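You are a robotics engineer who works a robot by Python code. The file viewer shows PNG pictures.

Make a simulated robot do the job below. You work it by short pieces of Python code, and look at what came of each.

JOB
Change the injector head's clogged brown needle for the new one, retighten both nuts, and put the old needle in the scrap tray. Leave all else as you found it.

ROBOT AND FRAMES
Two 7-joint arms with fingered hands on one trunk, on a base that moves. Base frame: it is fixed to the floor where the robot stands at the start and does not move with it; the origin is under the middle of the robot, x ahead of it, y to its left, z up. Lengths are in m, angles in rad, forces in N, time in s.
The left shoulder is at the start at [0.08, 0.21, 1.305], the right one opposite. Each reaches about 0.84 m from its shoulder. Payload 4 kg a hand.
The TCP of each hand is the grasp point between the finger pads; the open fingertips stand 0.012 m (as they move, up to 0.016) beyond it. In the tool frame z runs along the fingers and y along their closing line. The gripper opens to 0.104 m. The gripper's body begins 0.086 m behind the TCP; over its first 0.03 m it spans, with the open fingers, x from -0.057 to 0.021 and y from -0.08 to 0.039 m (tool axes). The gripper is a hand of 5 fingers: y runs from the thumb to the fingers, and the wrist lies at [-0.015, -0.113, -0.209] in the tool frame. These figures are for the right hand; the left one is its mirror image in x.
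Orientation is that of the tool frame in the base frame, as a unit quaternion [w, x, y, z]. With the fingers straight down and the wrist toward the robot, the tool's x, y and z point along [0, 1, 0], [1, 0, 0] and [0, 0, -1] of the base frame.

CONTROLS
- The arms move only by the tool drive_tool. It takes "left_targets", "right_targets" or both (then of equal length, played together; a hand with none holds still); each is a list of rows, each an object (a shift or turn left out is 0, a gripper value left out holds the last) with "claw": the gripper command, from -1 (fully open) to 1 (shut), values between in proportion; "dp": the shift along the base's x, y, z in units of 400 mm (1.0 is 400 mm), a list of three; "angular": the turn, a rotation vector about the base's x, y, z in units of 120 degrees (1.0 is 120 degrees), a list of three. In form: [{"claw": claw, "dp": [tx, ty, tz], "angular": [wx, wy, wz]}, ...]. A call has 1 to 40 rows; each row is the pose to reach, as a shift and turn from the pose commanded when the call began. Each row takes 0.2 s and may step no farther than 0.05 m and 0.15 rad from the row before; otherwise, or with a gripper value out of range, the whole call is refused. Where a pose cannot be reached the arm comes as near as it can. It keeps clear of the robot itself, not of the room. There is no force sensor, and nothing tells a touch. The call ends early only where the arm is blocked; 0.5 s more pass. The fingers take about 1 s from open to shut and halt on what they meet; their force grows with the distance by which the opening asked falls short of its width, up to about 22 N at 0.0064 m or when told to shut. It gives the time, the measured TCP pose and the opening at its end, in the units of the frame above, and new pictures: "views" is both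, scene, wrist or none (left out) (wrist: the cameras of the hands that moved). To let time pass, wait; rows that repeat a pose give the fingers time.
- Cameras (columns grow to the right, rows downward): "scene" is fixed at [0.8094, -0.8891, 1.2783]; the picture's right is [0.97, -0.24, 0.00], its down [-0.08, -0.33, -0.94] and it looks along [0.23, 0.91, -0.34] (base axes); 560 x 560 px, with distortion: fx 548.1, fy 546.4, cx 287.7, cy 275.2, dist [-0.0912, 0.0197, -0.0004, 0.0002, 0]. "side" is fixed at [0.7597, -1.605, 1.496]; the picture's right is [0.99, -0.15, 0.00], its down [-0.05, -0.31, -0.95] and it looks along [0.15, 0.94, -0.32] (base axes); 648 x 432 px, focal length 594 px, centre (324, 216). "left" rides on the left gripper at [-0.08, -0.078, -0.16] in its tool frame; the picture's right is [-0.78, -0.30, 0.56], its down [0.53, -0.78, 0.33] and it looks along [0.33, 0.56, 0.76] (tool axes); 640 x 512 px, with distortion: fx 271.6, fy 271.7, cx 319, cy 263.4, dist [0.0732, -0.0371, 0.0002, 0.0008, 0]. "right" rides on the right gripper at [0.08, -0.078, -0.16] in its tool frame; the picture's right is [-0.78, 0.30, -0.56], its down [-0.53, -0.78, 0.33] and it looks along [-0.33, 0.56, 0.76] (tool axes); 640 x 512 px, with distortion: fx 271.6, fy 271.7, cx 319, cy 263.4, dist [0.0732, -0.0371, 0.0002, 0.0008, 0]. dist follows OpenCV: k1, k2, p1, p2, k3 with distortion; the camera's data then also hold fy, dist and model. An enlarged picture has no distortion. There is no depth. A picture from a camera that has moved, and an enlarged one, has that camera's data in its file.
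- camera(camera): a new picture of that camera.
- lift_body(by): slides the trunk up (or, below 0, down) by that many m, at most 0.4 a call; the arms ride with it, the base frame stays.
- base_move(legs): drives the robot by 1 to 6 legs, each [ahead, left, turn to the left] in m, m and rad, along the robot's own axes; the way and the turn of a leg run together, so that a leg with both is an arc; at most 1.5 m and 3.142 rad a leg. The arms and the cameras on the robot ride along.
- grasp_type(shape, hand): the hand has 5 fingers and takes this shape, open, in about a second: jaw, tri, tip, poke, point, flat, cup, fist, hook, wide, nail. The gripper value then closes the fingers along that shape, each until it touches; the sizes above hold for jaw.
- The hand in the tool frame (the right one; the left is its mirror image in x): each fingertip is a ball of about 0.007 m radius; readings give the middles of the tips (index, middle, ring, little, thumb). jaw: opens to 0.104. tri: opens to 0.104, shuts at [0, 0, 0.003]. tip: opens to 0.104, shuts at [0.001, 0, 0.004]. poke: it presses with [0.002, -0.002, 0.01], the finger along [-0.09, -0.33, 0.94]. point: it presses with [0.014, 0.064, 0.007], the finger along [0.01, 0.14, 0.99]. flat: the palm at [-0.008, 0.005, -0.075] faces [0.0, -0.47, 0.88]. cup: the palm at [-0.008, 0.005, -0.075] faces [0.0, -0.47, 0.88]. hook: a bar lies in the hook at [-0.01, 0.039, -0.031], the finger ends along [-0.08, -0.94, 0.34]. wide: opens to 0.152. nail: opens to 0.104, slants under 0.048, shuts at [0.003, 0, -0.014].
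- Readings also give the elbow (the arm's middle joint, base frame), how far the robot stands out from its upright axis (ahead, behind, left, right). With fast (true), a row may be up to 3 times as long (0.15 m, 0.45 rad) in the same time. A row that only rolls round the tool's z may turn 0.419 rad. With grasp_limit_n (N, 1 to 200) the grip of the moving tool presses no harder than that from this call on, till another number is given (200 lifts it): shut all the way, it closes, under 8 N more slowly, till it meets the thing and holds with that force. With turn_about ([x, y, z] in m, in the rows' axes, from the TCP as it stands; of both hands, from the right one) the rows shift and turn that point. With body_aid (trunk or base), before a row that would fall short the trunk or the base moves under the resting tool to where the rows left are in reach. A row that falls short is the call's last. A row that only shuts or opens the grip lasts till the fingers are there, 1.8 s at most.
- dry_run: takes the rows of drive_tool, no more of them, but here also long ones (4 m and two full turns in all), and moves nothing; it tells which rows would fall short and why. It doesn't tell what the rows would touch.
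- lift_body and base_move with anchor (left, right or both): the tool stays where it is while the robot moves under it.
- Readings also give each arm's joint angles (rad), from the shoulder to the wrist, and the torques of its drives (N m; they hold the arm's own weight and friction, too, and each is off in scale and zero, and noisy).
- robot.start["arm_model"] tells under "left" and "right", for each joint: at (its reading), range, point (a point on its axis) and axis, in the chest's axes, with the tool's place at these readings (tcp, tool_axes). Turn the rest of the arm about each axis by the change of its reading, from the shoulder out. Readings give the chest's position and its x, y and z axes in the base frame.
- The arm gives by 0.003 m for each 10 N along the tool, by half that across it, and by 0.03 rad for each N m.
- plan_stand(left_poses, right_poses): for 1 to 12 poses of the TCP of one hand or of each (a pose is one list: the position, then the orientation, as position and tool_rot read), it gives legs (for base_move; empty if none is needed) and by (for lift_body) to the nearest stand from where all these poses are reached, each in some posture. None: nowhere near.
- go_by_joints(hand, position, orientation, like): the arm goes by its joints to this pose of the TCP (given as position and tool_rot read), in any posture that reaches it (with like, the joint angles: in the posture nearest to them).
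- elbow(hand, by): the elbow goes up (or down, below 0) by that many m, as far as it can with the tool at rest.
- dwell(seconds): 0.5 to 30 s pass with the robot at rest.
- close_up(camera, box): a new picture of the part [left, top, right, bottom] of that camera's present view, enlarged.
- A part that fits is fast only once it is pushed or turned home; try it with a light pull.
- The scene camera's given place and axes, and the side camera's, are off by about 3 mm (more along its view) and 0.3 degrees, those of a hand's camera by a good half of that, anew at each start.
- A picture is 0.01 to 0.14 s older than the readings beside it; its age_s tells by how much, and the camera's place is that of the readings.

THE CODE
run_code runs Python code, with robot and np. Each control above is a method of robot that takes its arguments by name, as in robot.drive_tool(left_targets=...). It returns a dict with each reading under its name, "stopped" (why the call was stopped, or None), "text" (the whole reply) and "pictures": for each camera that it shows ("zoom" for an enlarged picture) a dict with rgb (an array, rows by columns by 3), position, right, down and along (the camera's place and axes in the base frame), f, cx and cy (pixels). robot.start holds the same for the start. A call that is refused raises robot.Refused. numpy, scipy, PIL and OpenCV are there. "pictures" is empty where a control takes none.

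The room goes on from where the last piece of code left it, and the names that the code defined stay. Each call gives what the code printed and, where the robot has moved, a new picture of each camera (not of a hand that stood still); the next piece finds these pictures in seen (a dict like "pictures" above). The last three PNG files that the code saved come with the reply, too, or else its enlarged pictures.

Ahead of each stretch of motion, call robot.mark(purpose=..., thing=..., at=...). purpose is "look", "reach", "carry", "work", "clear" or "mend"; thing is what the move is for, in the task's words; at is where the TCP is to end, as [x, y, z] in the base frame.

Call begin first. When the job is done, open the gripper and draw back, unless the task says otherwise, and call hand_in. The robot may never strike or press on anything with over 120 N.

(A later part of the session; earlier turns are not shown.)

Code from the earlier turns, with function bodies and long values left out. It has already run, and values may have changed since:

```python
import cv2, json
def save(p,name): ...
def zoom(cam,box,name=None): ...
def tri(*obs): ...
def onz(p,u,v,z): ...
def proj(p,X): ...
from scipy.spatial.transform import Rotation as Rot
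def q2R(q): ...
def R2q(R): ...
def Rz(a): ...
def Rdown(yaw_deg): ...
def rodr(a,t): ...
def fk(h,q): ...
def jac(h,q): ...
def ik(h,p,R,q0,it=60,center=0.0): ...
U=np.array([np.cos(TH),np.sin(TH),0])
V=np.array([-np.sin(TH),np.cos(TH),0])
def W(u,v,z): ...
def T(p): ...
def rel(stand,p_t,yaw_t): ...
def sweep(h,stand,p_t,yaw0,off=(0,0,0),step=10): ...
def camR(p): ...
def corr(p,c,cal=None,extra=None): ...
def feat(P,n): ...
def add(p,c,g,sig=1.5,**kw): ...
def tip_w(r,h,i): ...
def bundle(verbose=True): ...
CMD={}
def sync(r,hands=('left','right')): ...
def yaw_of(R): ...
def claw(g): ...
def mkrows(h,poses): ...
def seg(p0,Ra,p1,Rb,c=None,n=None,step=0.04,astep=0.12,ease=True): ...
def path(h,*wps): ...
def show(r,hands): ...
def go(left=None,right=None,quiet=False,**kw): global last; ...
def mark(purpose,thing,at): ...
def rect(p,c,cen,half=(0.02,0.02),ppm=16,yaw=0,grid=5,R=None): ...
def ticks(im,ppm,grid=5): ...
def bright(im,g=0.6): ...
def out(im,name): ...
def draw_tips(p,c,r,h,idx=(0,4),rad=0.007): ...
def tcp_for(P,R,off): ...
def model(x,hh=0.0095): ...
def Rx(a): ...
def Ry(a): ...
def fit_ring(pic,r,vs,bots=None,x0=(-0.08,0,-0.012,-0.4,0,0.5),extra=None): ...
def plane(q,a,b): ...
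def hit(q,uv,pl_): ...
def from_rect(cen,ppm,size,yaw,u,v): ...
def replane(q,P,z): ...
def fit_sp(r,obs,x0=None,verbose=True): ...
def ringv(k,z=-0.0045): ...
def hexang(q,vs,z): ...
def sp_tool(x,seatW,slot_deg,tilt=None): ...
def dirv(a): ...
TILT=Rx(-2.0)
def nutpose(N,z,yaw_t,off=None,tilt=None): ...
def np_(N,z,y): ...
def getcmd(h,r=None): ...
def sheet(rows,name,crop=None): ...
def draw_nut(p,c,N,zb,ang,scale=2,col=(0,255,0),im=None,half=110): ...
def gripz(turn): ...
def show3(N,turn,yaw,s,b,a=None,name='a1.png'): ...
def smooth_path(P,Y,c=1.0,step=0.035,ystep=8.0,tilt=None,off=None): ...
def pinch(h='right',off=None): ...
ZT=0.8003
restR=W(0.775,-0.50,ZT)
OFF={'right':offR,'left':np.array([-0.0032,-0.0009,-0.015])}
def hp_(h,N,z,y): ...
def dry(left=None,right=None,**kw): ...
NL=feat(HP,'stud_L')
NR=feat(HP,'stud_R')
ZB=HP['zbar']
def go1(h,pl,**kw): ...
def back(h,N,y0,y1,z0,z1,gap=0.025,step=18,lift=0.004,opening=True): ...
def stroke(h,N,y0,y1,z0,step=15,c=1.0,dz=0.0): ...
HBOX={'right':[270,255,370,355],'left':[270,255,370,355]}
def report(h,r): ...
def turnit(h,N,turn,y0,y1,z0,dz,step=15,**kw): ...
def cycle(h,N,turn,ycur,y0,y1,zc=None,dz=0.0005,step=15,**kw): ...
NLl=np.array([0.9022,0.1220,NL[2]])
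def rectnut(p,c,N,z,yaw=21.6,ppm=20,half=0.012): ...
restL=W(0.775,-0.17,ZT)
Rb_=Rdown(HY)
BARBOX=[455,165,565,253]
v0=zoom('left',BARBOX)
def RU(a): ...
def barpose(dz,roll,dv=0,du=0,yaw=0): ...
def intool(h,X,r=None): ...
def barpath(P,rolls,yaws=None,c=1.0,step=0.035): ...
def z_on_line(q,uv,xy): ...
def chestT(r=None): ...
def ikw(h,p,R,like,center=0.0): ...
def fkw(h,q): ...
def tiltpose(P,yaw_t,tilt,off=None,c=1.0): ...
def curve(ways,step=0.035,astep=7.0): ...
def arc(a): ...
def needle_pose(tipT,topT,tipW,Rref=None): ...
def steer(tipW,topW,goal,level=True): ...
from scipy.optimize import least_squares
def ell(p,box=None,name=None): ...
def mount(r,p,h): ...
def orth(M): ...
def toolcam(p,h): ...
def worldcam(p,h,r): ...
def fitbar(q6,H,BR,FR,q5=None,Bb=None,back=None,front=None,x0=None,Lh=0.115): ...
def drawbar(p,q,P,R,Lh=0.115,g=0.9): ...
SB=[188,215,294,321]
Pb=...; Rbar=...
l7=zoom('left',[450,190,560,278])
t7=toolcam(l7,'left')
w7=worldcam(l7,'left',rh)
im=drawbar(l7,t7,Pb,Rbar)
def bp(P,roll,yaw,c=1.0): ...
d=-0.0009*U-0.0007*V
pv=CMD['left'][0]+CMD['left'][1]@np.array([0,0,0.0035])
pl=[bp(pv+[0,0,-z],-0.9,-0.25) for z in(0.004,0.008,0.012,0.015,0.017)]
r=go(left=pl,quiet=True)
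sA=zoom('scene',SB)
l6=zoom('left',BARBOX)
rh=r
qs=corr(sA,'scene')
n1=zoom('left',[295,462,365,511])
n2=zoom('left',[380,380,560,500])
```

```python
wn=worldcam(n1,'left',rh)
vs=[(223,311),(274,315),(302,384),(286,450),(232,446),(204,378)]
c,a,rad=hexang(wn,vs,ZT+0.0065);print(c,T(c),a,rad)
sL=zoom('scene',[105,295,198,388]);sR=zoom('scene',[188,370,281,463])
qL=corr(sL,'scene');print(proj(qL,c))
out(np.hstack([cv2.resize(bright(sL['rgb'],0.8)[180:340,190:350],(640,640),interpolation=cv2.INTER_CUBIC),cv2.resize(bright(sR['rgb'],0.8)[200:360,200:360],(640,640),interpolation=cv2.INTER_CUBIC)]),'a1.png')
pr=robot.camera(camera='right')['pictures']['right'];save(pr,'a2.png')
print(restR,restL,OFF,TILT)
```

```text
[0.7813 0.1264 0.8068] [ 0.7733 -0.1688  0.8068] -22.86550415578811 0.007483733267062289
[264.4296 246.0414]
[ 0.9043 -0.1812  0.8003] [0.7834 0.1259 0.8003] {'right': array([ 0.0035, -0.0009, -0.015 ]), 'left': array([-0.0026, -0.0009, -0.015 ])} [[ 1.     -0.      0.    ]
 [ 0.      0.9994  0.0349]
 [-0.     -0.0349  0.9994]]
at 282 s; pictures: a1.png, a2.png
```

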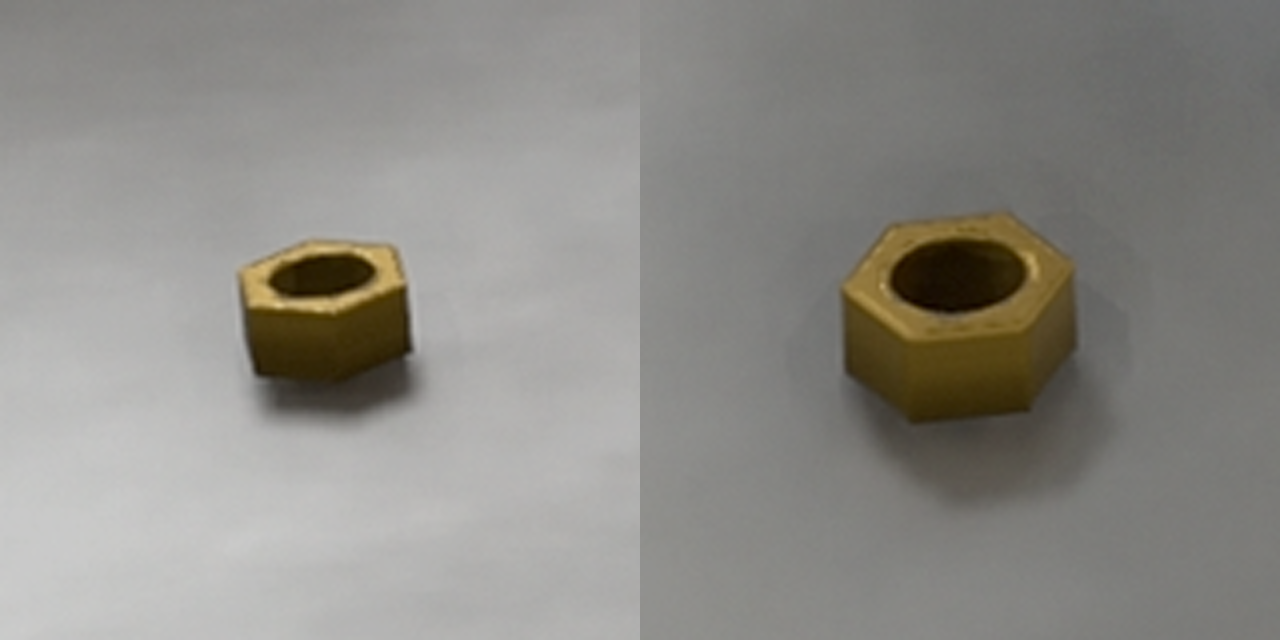

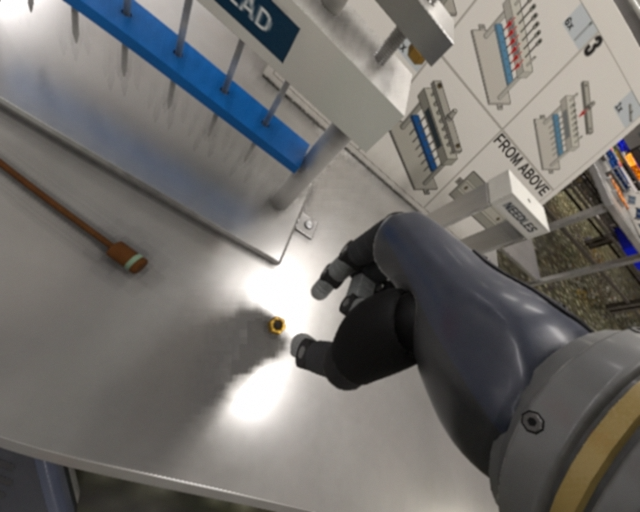

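```python
cL,e_=tri((wn,253,381),(qL,270.3,248.6));print(cL,e_)
nutL=np.array([0.7830,0.1260,ZT])
p0,R0_=CMD['left'];t0=T(p0)
mark('clear','clamp bar',W(t0[0],t0[1],1.035))
r=go(left=[(p0+[0,0,0.002],R0_,claw(0.032)),(p0+[0,0,0.003],R0_,claw(0.048)),(p0+[0,0,0.003],R0_,claw(0.048))],quiet=True)
report('left',r)
hv=hp_('left',nutL,0.868,-14.5)
th=T(hv[0])
Q=curve([(W(t0[0],t0[1],t0[2]+0.003),-0.15,0),(W(t0[0],t0[1]+0.003,1.012),-0.15,0),(W(t0[0]-0.012,t0[1]+0.03,1.04),-2,-0.3),(W(0.82,-0.25,1.035),-8,-1),(W(0.778,-0.185,0.96),-13,-2),(W(th[0],th[1],0.89),-14.5,-2),(hv[0],-14.5,-2)],step=0.04)
pl=[(q[:3],Rdown(q[3]+21.6)@Rx(q[4]),claw(0.048)) for q in Q]
print(len(pl),dry(left=pl),np.abs(Rx(-2)-TILT).max())
```

```text
[0.7822 0.1263 0.8062] [1.1, 1.1]
err [-0.5  0.9 -1. ] yaw -0.3 gap 0.0446 tips [array([0.9753, 0.0196, 0.9723]), array([0.9138, 0.005 , 0.9734])] q 1.237 [-1.145, 0.677] tq7 0.02 chest 1.4064
10 every row is in reach 0.0
at 283 s; pictures: scene, left, side
```

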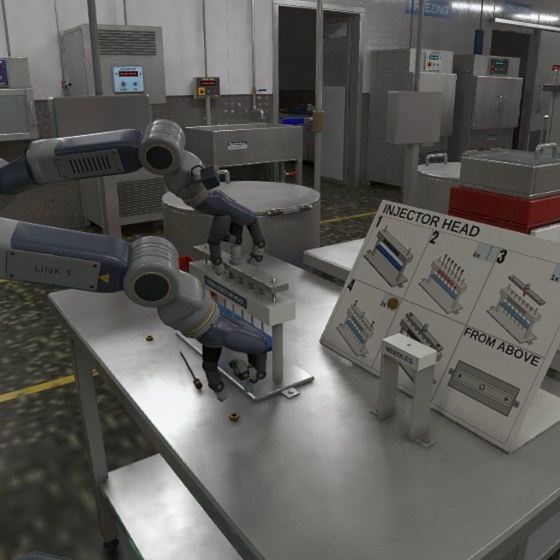

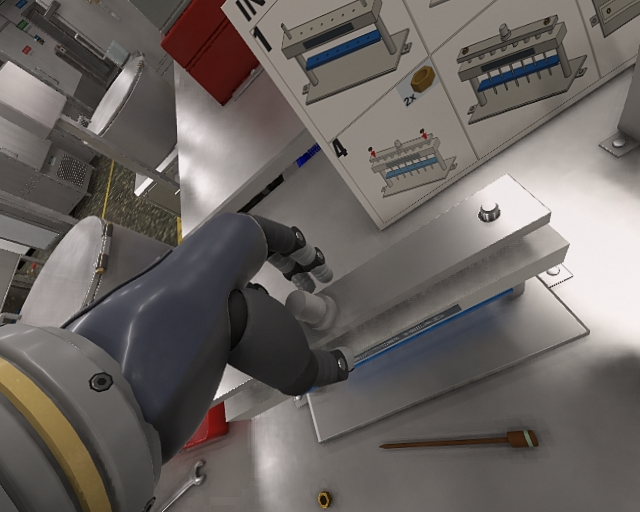

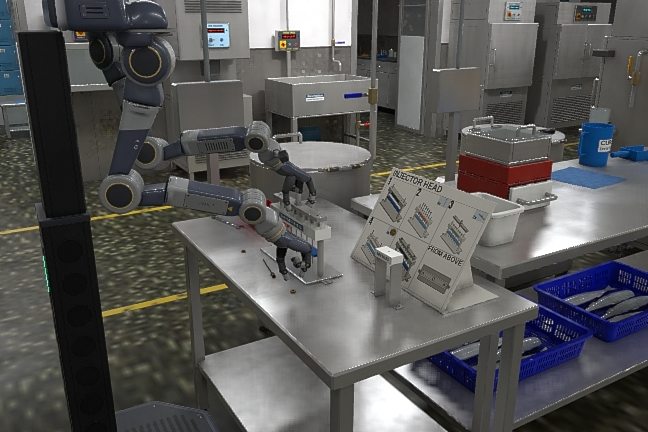

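```python
mark('reach','left nut',pl[-1][0])
r=go(left=pl,quiet=True);report('left',r)
r=robot.grasp_type(shape='nail',hand='left');last=r
print(r['left_fingertips'],r['left_position'])
pc=robot.camera(camera='left')['pictures']['left']
u=proj(worldcam(pc,'left',r),nutL+[0,0,0.0065]);print(u)
n1=zoom('left',[int(u[0])-53,int(u[1])-43,int(u[0])+54,int(u[1])+43]);rh=r
out(cv2.resize(rectnut(worldcam(n1,'left',r),None,nutL,ZT+0.0065,yaw=7.1),(640,640)),'a1.png')
```

```text
err [0.8 2.5 0.4] yaw -14.5 gap 0.0466 tips [array([0.8173, 0.1259, 0.8503]), array([0.7542, 0.1276, 0.8492])] q 1.525 [-0.702, 0.627] tq7 0.07 chest 1.4053
[[-0.0009, 0.0584, 0.0027], [0.0086, -0.0034, -0.0444], [0.025, -0.0076, -0.0566], [0.0359, -0.0078, -0.0623], [0.0005, -0.0574, -0.0002]] [0.7846, 0.1309, 0.8539]
[361.6067 325.1713]
at 288 s; pictures: scene, left, side, a1.png
```

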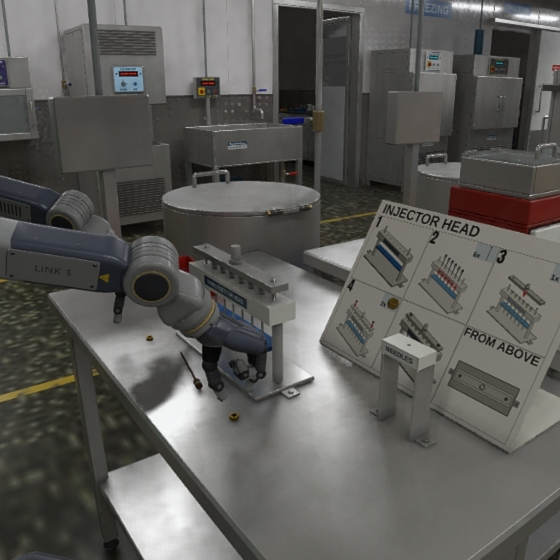

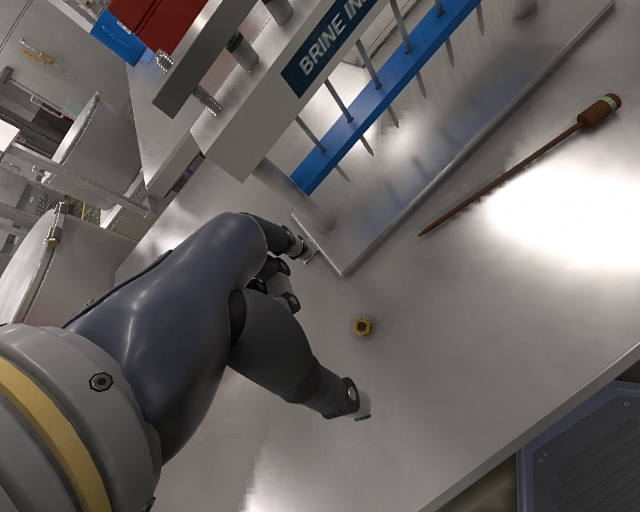

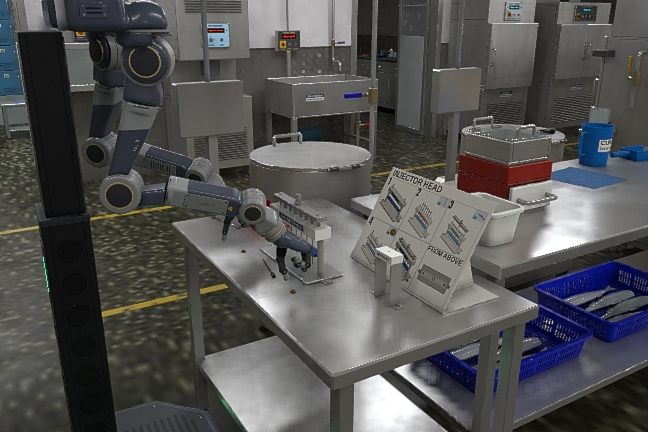

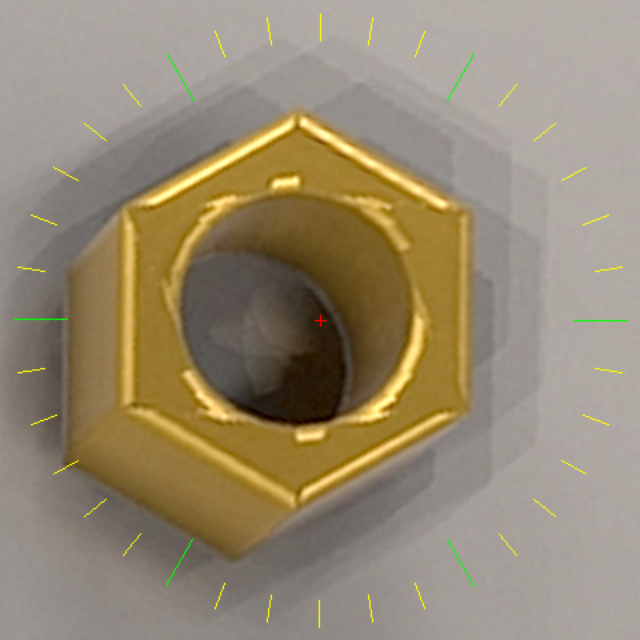

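```python
nutL=np.array([0.7822,0.1263,ZT]);cor=np.array([-0.0003,-0.0016,0])
zs=[0.863,0.854,0.842,0.829,0.818,0.811,0.807,0.8045]
pl=[(*hp_('left',nutL+cor,z,-14.5),claw(g)) for z,g in zip(zs,[0.07,0.045,0.028,0.025,0.025,0.025,0.025,0.025])]
mark('reach','left nut',pl[-1][0])
r=go(left=pl,quiet=True);report('left',r);print(r['left_fingertips'])
b=zoom('left',HBOX['left']);sL=zoom('scene',[105,295,198,388])
wb=worldcam(b,'left',r)
im=draw_nut(b,'left',nutL,ZT,37.1,half=200)
out(np.hstack([cv2.resize(draw_tips(b,'left',r,'left'),(640,512)),cv2.resize(bright(sL['rgb'],0.8)[110:340,140:400],(579,512),interpolation=cv2.INTER_CUBIC)]),'a1.png')
print('mid tips',(tip_w(r,'left',0)+tip_w(r,'left',4))/2,'nut in tool',intool('left',nutL+[0,0,0.0065]))
```

```text
err [ 0.2 -0.2  1.5] yaw -14.5 gap 0.0217 tips [array([0.7954, 0.1259, 0.807 ]), array([0.7656, 0.1234, 0.8085])] q 1.265 [-0.515, 0.75] tq7 0.03 chest 1.4054
[[-0.0029, 0.0124, -0.0156], [0.0088, -0.0039, -0.0496], [0.0246, -0.0071, -0.0585], [0.0367, -0.0073, -0.0639], [-0.0017, -0.0174, -0.0181]]
mid tips [0.7805 0.1247 0.8078] nut in tool [-0.0009 -0.0006 -0.0158]
at 290 s; pictures: scene, left, side, a1.png
```

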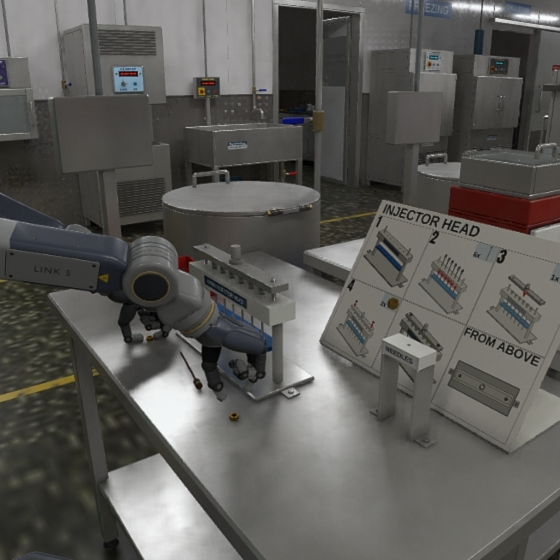

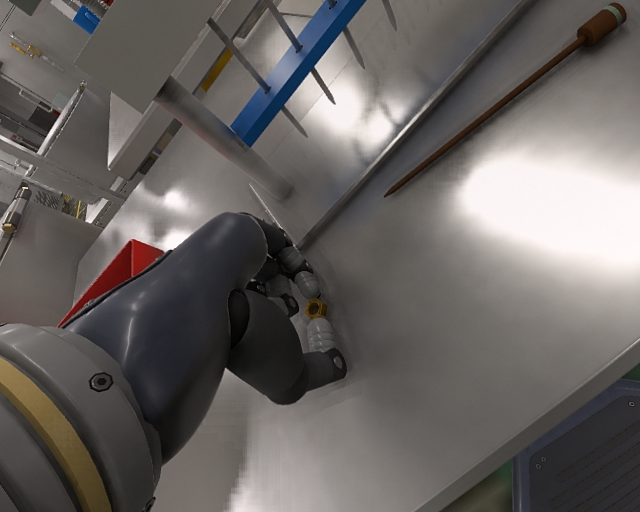

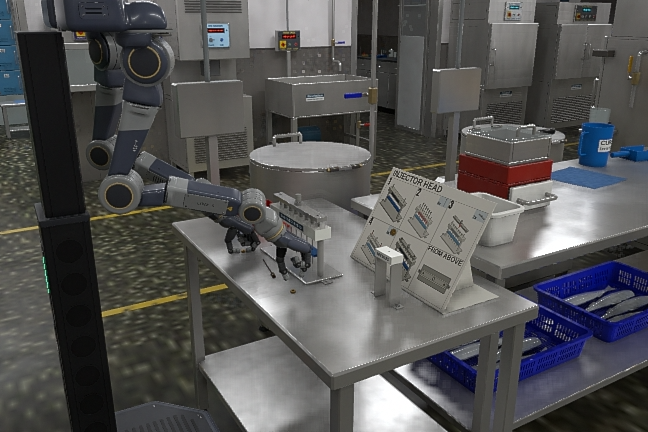

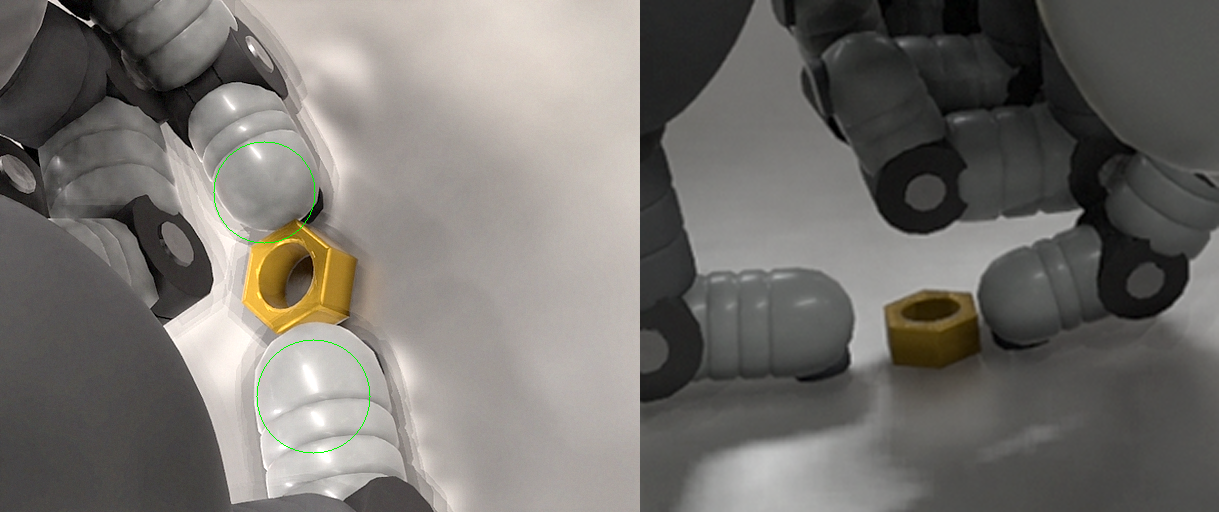

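```python
mark('reach','left nut',CMD['left'][0])
r=go(left=[(CMD['left'][0],CMD['left'][1],1.0)],quiet=True,grasp_limit_n=5);report('left',r);print(r['left_fingertips'])
b0=zoom('left',HBOX['left'])
pl=[(*hp_('left',nutL+cor,z,-14.5),1.0) for z in(0.810,0.818,0.826,0.834)]
mark('carry','left nut',pl[-1][0])
r=go(left=pl,quiet=True);report('left',r);print(r['left_fingertips']);rh=r
b=zoom('left',HBOX['left']);sL=zoom('scene',[105,280,198,373])
out(np.hstack([cv2.resize(bright(b0['rgb'],0.8),(640,512)),cv2.resize(bright(b['rgb'],0.8),(640,512)),cv2.resize(bright(sL['rgb'],0.8)[110:340,140:400],(579,512),interpolation=cv2.INTER_CUBIC)]),'a1.png')
```

```text
err [ 2.8 -1.1  3. ] yaw -14.5 gap 0.0128 tips [array([0.7979, 0.1245, 0.8071]), array([0.7713, 0.1223, 0.8074])] q 1.272 [-0.517, 0.749] tq7 -0.03 chest 1.4054
[[-0.0034, 0.0123, -0.0142], [0.01, -0.004, -0.0472], [0.0254, -0.0075, -0.055], [0.0361, -0.0079, -0.0626], [-0.0023, -0.0144, -0.0154]]
err [-0.1 -0.8  0.6] yaw -14.5 gap 0.0081 tips [array([0.7933, 0.1232, 0.8327]), array([0.7693, 0.1228, 0.8341])] q 1.396 [-0.607, 0.71] tq7 0.07 chest 1.4047
[[-0.0048, 0.0103, -0.0128], [0.009, -0.0022, -0.056], [0.0244, -0.0058, -0.0631], [0.0358, -0.0072, -0.069], [-0.0022, -0.0135, -0.0149]]
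at 292 s; pictures: scene, left, side, a1.png
```

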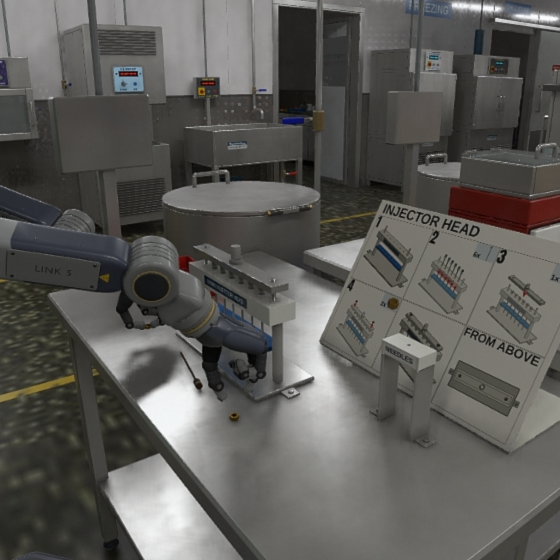

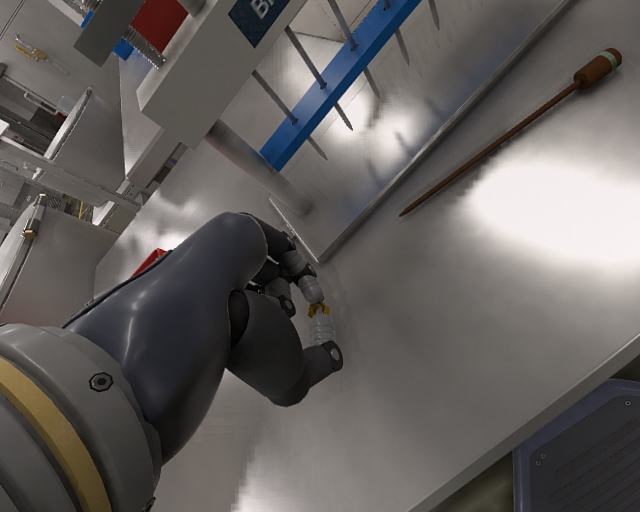

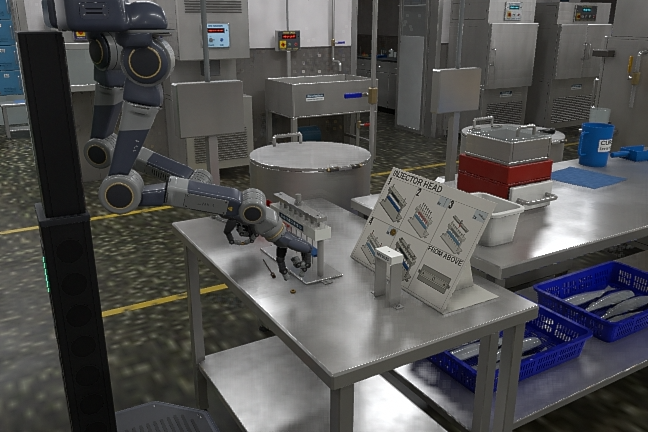

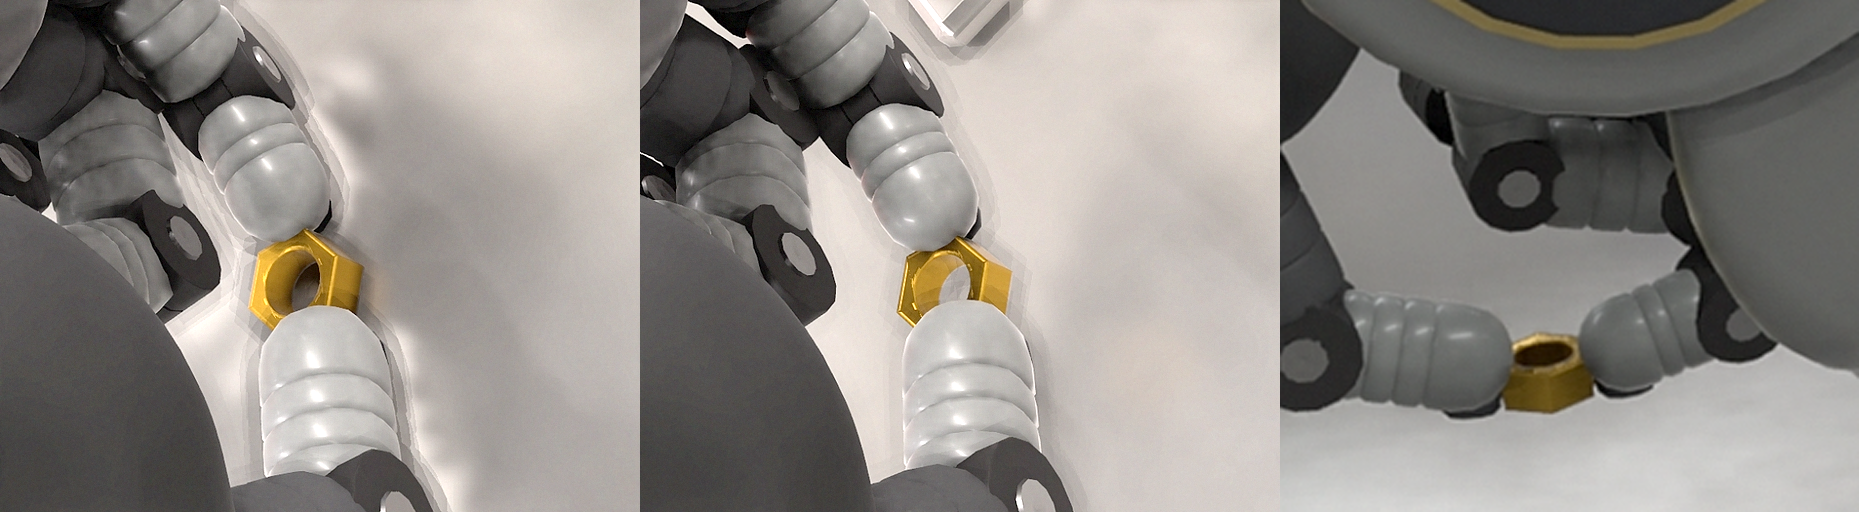

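```python
bz=zoom('left',[268,268,374,353])
out(cv2.resize(bright(bz['rgb'],0.8)[150:370,200:420],None,fx=4,fy=4,interpolation=cv2.INTER_CUBIC),'a1.png')
out(cv2.resize(bright(sL['rgb'],0.7)[230:330,210:310],None,fx=8,fy=8,interpolation=cv2.INTER_CUBIC),'a2.png')
```

```text
at 292 s; pictures: a1.png, a2.png
```

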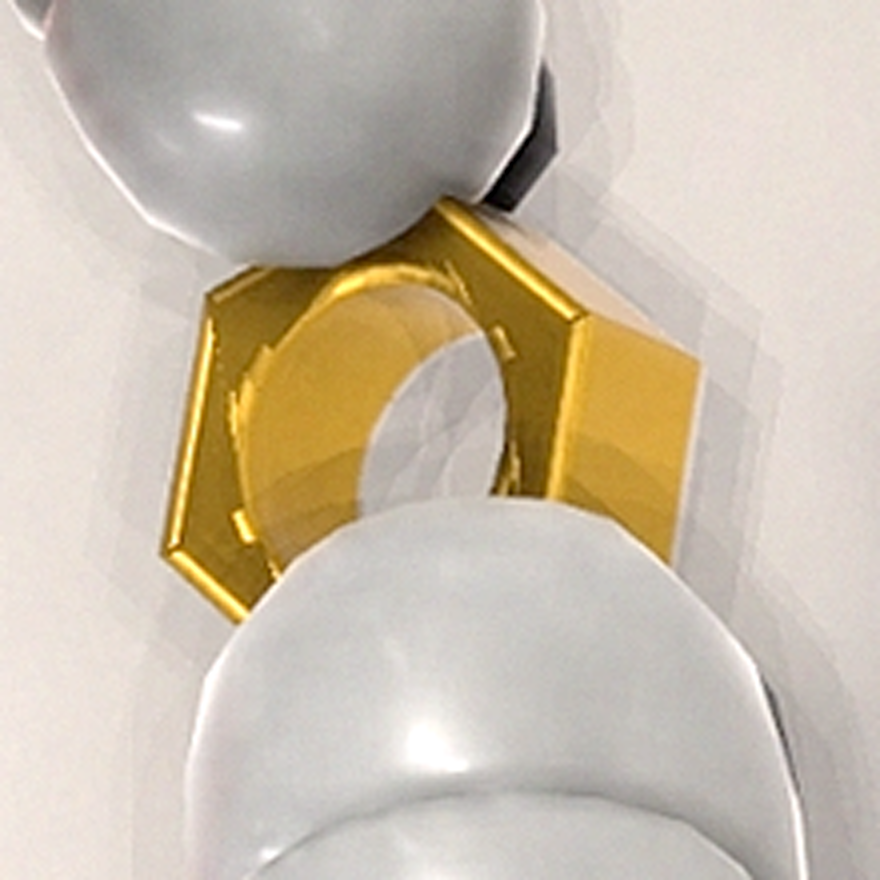

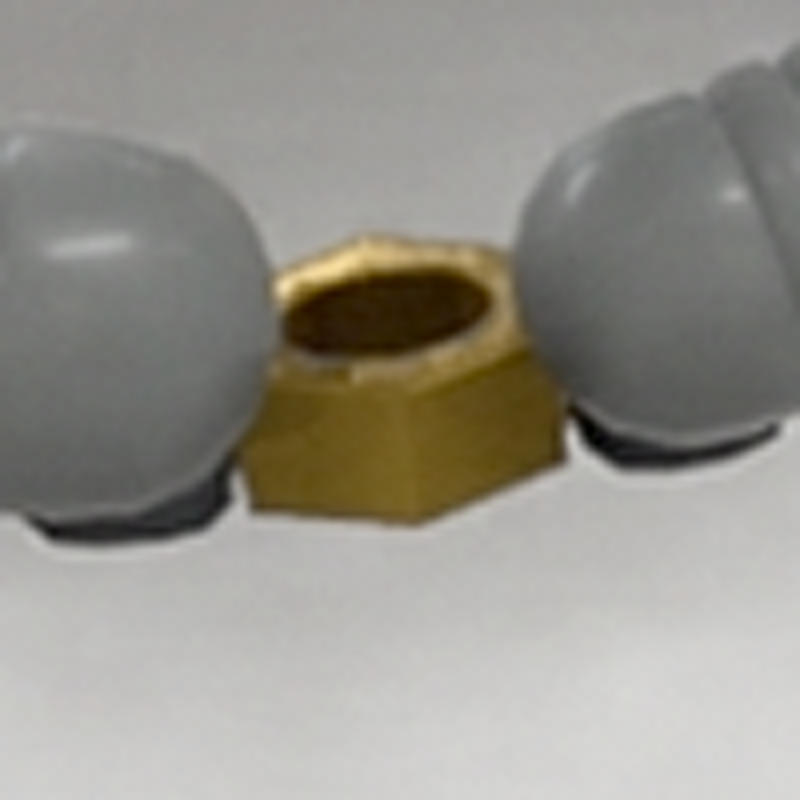

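```python
def hexv(k,bottom=0): return np.array([0.0075*np.cos(np.radians(k)),0.0075*np.sin(np.radians(k)),0.0065*bottom])
def fitnut(h,r,obs,x0=None,slack=0.0007):
    """obs: (cam in tool frame, px, k, bottom, is_fixed_cam)"""
    def f(x):
        R=Rot.from_rotvec(x[3:6]).as_matrix();res=[]
        for q,px,k,bt,fx in obs:
            X=x[:3]+R@hexv(k,bt)+(x[6:9] if fx else 0);d=(X-q['position'])@q['along']
            res.append((proj(q,X)-np.array(px))*d/q['f']/(0.00015 if fx else 0.00008))
        res.append(x[6:9]/slack);return np.concatenate(res)
    s=least_squares(f,np.r_[OFF[h],np.zeros(6)],x_scale=[1e-3]*3+[1e-2]*3+[1e-3]*3)
    R=Rot.from_rotvec(s.x[3:6]).as_matrix()
    return s.x[:3],R,np.degrees(s.x[3:6]),s.x[6:9],s.fun
def fixed_in_tool(p,c,h,r):
    q=corr(p,c);R=q2R(r[h+'_tool_rot']);q['position']=R.T@(q['position']-np.array(r[h+'_position']))
    for k in('right','down','along'): q[k]=R.T@q[k]
    return q
tb=toolcam(bz,'left');ts=fixed_in_tool(sL,'scene','left',rh)
f4=lambda x,y:(200+(x+0.5)/4-0.5,150+(y+0.5)/4-0.5);f8=lambda x,y:(210+(x+0.5)/8-0.5,230+(y+0.5)/8-0.5)
obs=[(tb,f4(205,296),60,0,0),(tb,f4(445,194),120,0,0),(tb,f4(585,316),180,0,0),(tb,f4(160,553),0,0,0),(tb,f4(702,361),180,1,0),
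     (ts,f8(410,388),180,0,1),(ts,f8(420,523),180,1,1),(ts,f8(250,513),240,1,1),(ts,f8(566,462),120,1,1),(ts,f8(368,234),0,0,1)]
Pn,Rn,an,sl,res=fitnut('left',rh,obs);print(Pn,an,sl,res.round(1))
print('axis in world',q2R(rh['left_tool_rot'])@Rn[:,2],'bottom centre in tool',Pn+Rn@[0,0,0.0065])
```

```text
[ 0.0002 -0.0007 -0.0112] [1.0047 2.5098 1.601 ] [ 0.0003 -0.0003 -0.0004] [ 2.9  0.2 -8.4 -5.4  2.2  0.7  1.7 -0.1  1.6  4.7 -1.  -0.2  0.3  1.3
  0.  -0.3  1.4  0.4 -0.5 -1.2  0.4 -0.5 -0.5]
axis in world [ 0.0101  0.045  -0.9989] bottom centre in tool [ 0.0005 -0.0008 -0.0047]
at 292 s; pictures: none, as the robot has not moved
```

```python
obs=[o for o in obs if not(o[2]==120 and o[4]==0)]
Pn,Rn,an,sl,res=fitnut('left',rh,obs);print(Pn,an,sl,res.round(1))
print('axis in world',q2R(rh['left_tool_rot'])@Rn[:,2],'bottom centre in tool',Pn+Rn@[0,0,0.0065])
def drawhex(im,q,P,R,s=1,o=(0,0)):
    im=np.ascontiguousarray(im)
    for k in range(0,360,60):
        for bt in(0,1):
            u=(proj(q,P+R@hexv(k,bt))-o+0.5)*s-0.5;cv2.circle(im,(int(u[0]),int(u[1])),3,(0,255,0) if bt==0 else (255,0,0),-1)
    return im
out(drawhex(cv2.resize(bright(bz['rgb'],0.8)[150:370,200:420],None,fx=4,fy=4,interpolation=cv2.INTER_CUBIC),tb,Pn,Rn,4,(200,150)),'a1.png')
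```

```text
[-0.0001 -0.001  -0.0121] [0.3511 1.4138 1.3465] [-0.     -0.0002  0.0003] [ 0.3 -0.5 -0.6 -1.   0.3  0.1  0.   1.5 -1.3 -0.9  0.6  0.9  0.3  0.2
  1.6 -0.1 -1.1 -0.2 -0.1 -0.2  0.4]
axis in world [ 0.0235  0.0273 -0.9994] bottom centre in tool [ 0.     -0.0011 -0.0056]
at 292 s; pictures: a1.png
```

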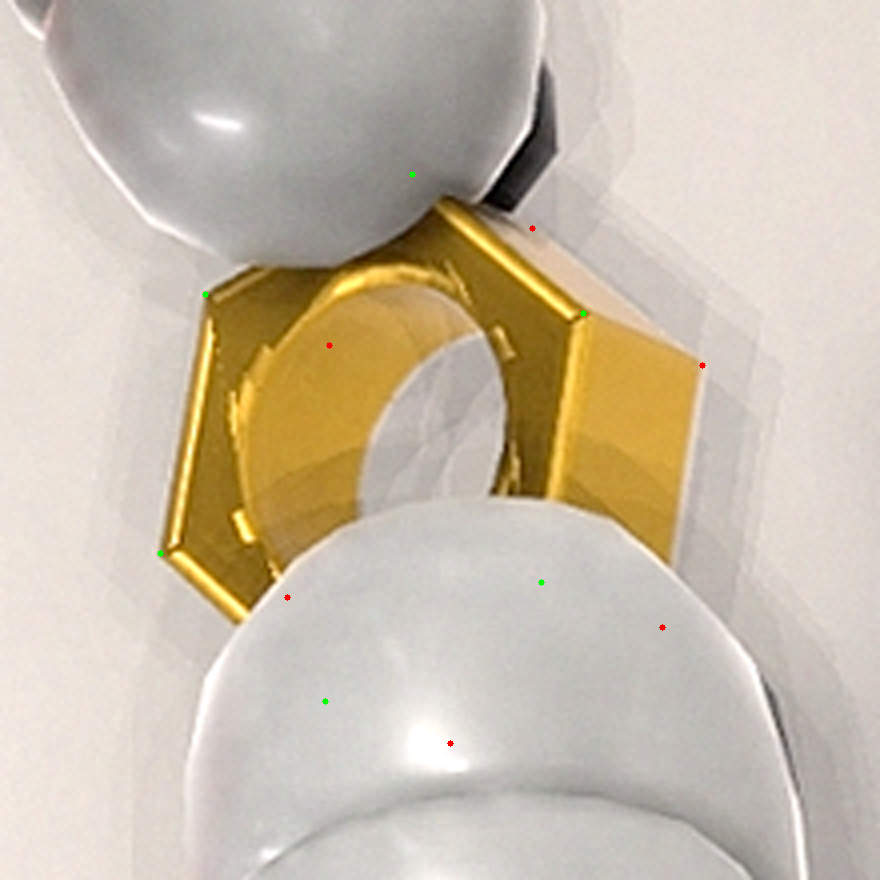

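```python
nb=Pn+Rn@[0,0,0.0065];TN=Rx(-0.35)@Ry(-1.41)
def nutpose(N,z,y,nb,TN,c=1.0):
    R=Rdown(y+21.6)@TN;return (np.array([N[0],N[1],z])-R@nb,R,c)
b0_=T(CMD['left'][0]+CMD['left'][1]@nb);tn=T(np.r_[NLl[:2],0])
Q=curve([(W(*b0_),-14.5,0),(W(b0_[0],b0_[1],0.87),-4,0.2),(W(b0_[0]+0.005,b0_[1]-0.003,0.95),18,0.6),(W(0.815,-0.19,1.012),48,1),(W(tn[0]-0.008,tn[1]+0.003,1.014),78,1),(W(tn[0],tn[1],1.001),88,1),(W(tn[0],tn[1],0.9932),90,1)],step=0.035,astep=7.5)
pl=[nutpose(q[:2],q[2],q[3],nb,Rx(-2+q[4]*1.65)@Ry(-1.41*q[4])) for q in Q]
print(len(pl),dry(left=pl))
mark('carry','left nut',pl[-1][0])
r=go(left=pl,quiet=True);report('left',r);print(r['left_fingertips']);rh=r
bz=zoom('left',[268,268,374,353]);sL=zoom('scene',[160,200,253,293])
out(cv2.resize(bright(bz['rgb'],0.8)[130:400,190:460],None,fx=3,fy=3,interpolation=cv2.INTER_CUBIC),'a1.png')
out(cv2.resize(bright(sL['rgb'],0.7)[190:350,190:350],None,fx=5,fy=5,interpolation=cv2.INTER_CUBIC),'a2.png')
print('nut bottom by reading',np.array(r['left_position'])+q2R(r['left_tool_rot'])@nb,NLl)
```

```text
15 every row is in reach
err [-0.2 -0.3 -0.3] yaw 89.9 gap 0.0081 tips [array([0.9015, 0.1339, 1.0018]), array([0.9085, 0.1108, 1.0021])] q 0.813 [-1.841, 2.023] tq7 0.08 chest 1.4051
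[[-0.0041, 0.0106, -0.0143], [0.0093, -0.0028, -0.0567], [0.0254, -0.0055, -0.064], [0.0362, -0.0051, -0.0689], [-0.0022, -0.0135, -0.0149]]
nut bottom by reading [0.9021 0.1217 0.9929] [0.9022 0.122  0.9896]
at 295 s; pictures: scene, left, side, a1.png, a2.png
```

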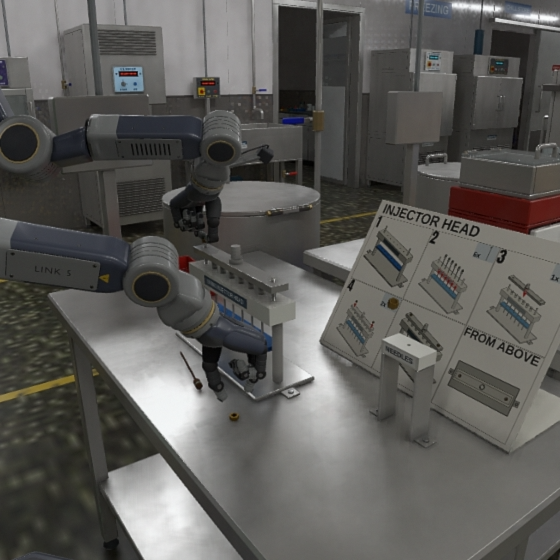

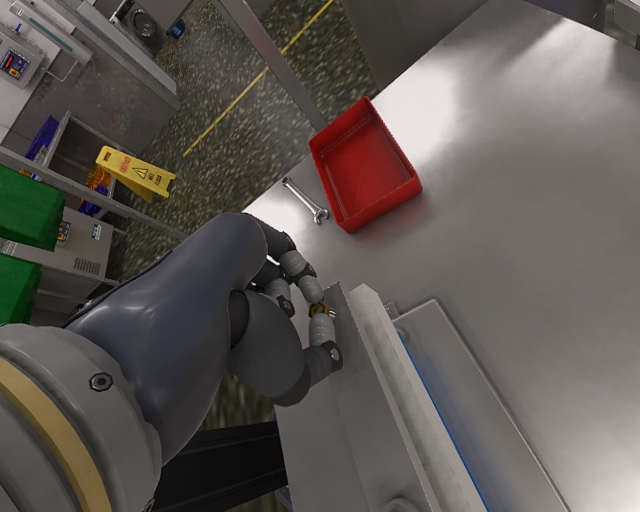

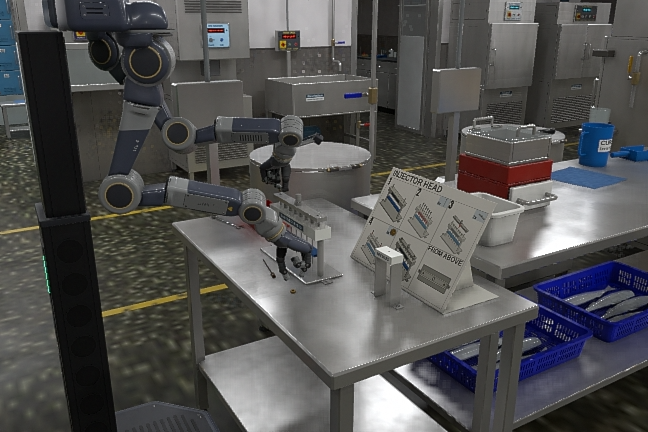

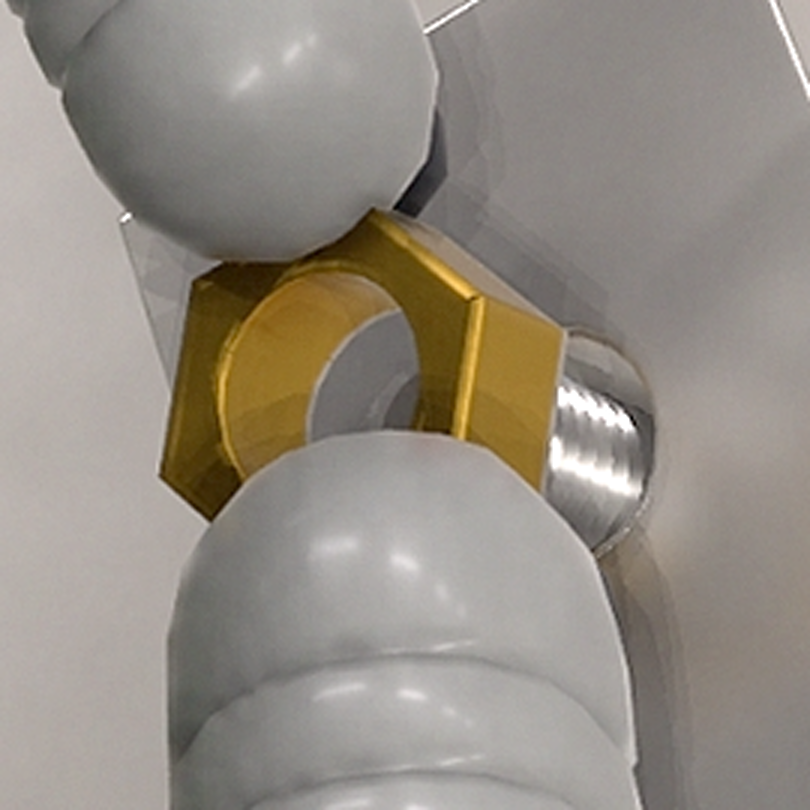

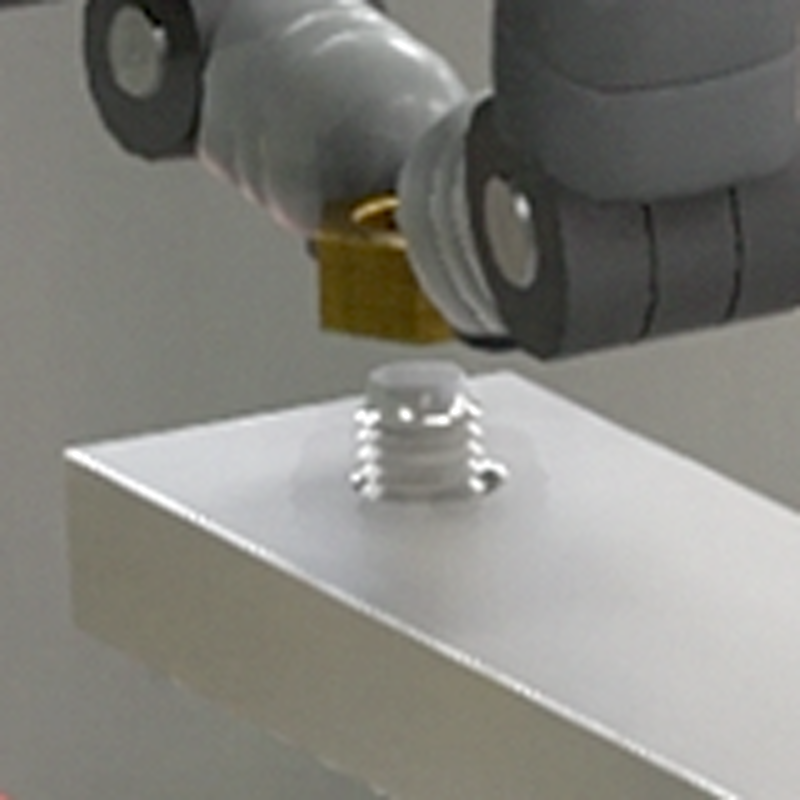

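```python
tb=toolcam(bz,'left');ts=fixed_in_tool(sL,'scene','left',rh)
f3=lambda x,y:(190+(x+0.5)/3-0.5,130+(y+0.5)/3-0.5);f5=lambda x,y:(190+(x+0.5)/5-0.5,190+(y+0.5)/5-0.5)
obs=[(tb,f3(193,279),60,0,0),(tb,f3(479,295),180,0,0),(tb,f3(160,473),0,0,0),(tb,f3(566,331),180,1,0),
     (ts,f5(321,327),0,1,1),(ts,f5(420,343),300,1,1),(ts,f5(319,233),0,0,1)]
Pn,Rn,an,sl,res=fitnut('left',rh,obs);print(Pn,an,sl,res.round(1))
Rt=q2R(rh['left_tool_rot']);Pt=np.array(rh['left_position'])
nbw=Pt+Rt@(Pn+Rn@[0,0,0.0065]);print('nut bottom',nbw,'axis',Rt@Rn[:,2],'by scene',Pt+Rt@(Pn+sl+Rn@[0,0,0.0065]))
qs=corr(sL,'scene');print('stud top in scene',(proj(qs,NL)-190+0.5)*5-0.5,onz(qs,*f5(417,377),0.9896))
wb=worldcam(bz,'left',rh)
im=np.ascontiguousarray(cv2.resize(bright(bz['rgb'],0.8)[130:400,190:460],None,fx=3,fy=3,interpolation=cv2.INTER_CUBIC))
for z,rad in((ZB,0.004),(0.9881,0.004),(0.9896,0.0031)):
    for t in np.radians(np.arange(0,360,10)):
        u=(proj(wb,[NLl[0]+rad*np.cos(t),NLl[1]+rad*np.sin(t),z])-[190,130]+0.5)*3-0.5;cv2.circle(im,(int(u[0]),int(u[1])),2,(255,0,0) if z==ZB else (0,255,255),-1)
out(drawhex(im,tb,Pn,Rn,3,(190,130)),'a1.png')
```

```text
[-0.0009 -0.0015 -0.0127] [-0.5548  1.2986  1.6934] [-0.0001  0.0001 -0.0004] [-0.2 -0.4 -0.2 -0.2 -0.2  0.4  0.6  0.2  0.3  0.6  0.4  0.9 -0.7 -1.4
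 -0.2  0.2 -0.5]
nut bottom [0.9029 0.1216 0.9935] axis [-0.0076  0.0186 -0.9998] by scene [0.9029 0.1217 0.9939]
stud top in scene [419.2273 377.301 ] [0.9019 0.1217 0.9896]
at 295 s; pictures: a1.png
```

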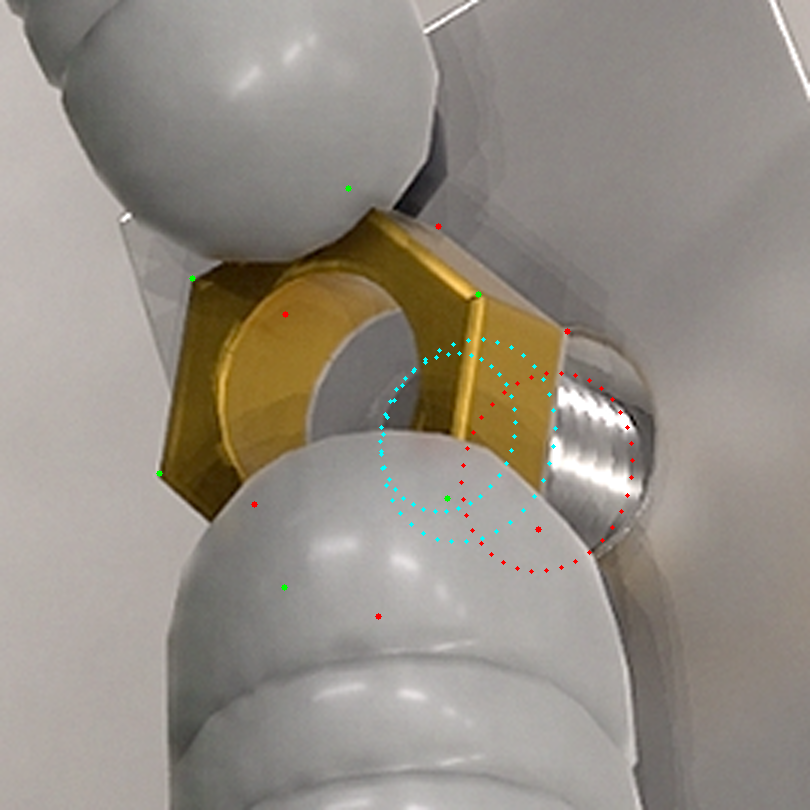

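```python
nb=Pn+Rn@[0,0,0.0065]
pc_,Rc_=CMD['left'];d=np.array([-0.0010,0.0004,0])
pl=[(pc_+d+[0,0,-z],Rc_,1.0) for z in(0.001,0.003,0.005,0.0068)]
mark('carry','left nut',pl[-1][0])
r=go(left=pl,quiet=True);report('left',r);print(r['left_fingertips']);rh=r
bz=zoom('left',[268,268,374,353]);sL=zoom('scene',[160,200,253,293])
def look2(bz,sL,name='a1.png',so=(190,190)):
    out(np.hstack([cv2.resize(bright(bz['rgb'],0.8)[130:400,190:460],None,fx=3,fy=3,interpolation=cv2.INTER_CUBIC)[:800],cv2.resize(bright(sL['rgb'],0.7)[so[1]:so[1]+160,so[0]:so[0]+160],None,fx=5,fy=5,interpolation=cv2.INTER_CUBIC)]),name)
look2(bz,sL)
print('nut bottom by reading',np.array(r['left_position'])+q2R(r['left_tool_rot'])@nb,NLl)
```

```text
err [-0.2 -0.4  1.5] yaw 89.7 gap 0.0087 tips [array([0.9006, 0.134 , 0.9967]), array([0.9075, 0.1111, 0.9971])] q 0.799 [-1.827, 2.032] tq7 0.0 chest 1.405
[[-0.0041, 0.0104, -0.0142], [0.0093, -0.0028, -0.0567], [0.0254, -0.0055, -0.064], [0.0362, -0.0051, -0.0689], [-0.0022, -0.0135, -0.0149]]
nut bottom by reading [0.9019 0.1219 0.9885] [0.9022 0.122  0.9896]
at 296 s; pictures: scene, left, side, a1.png
```

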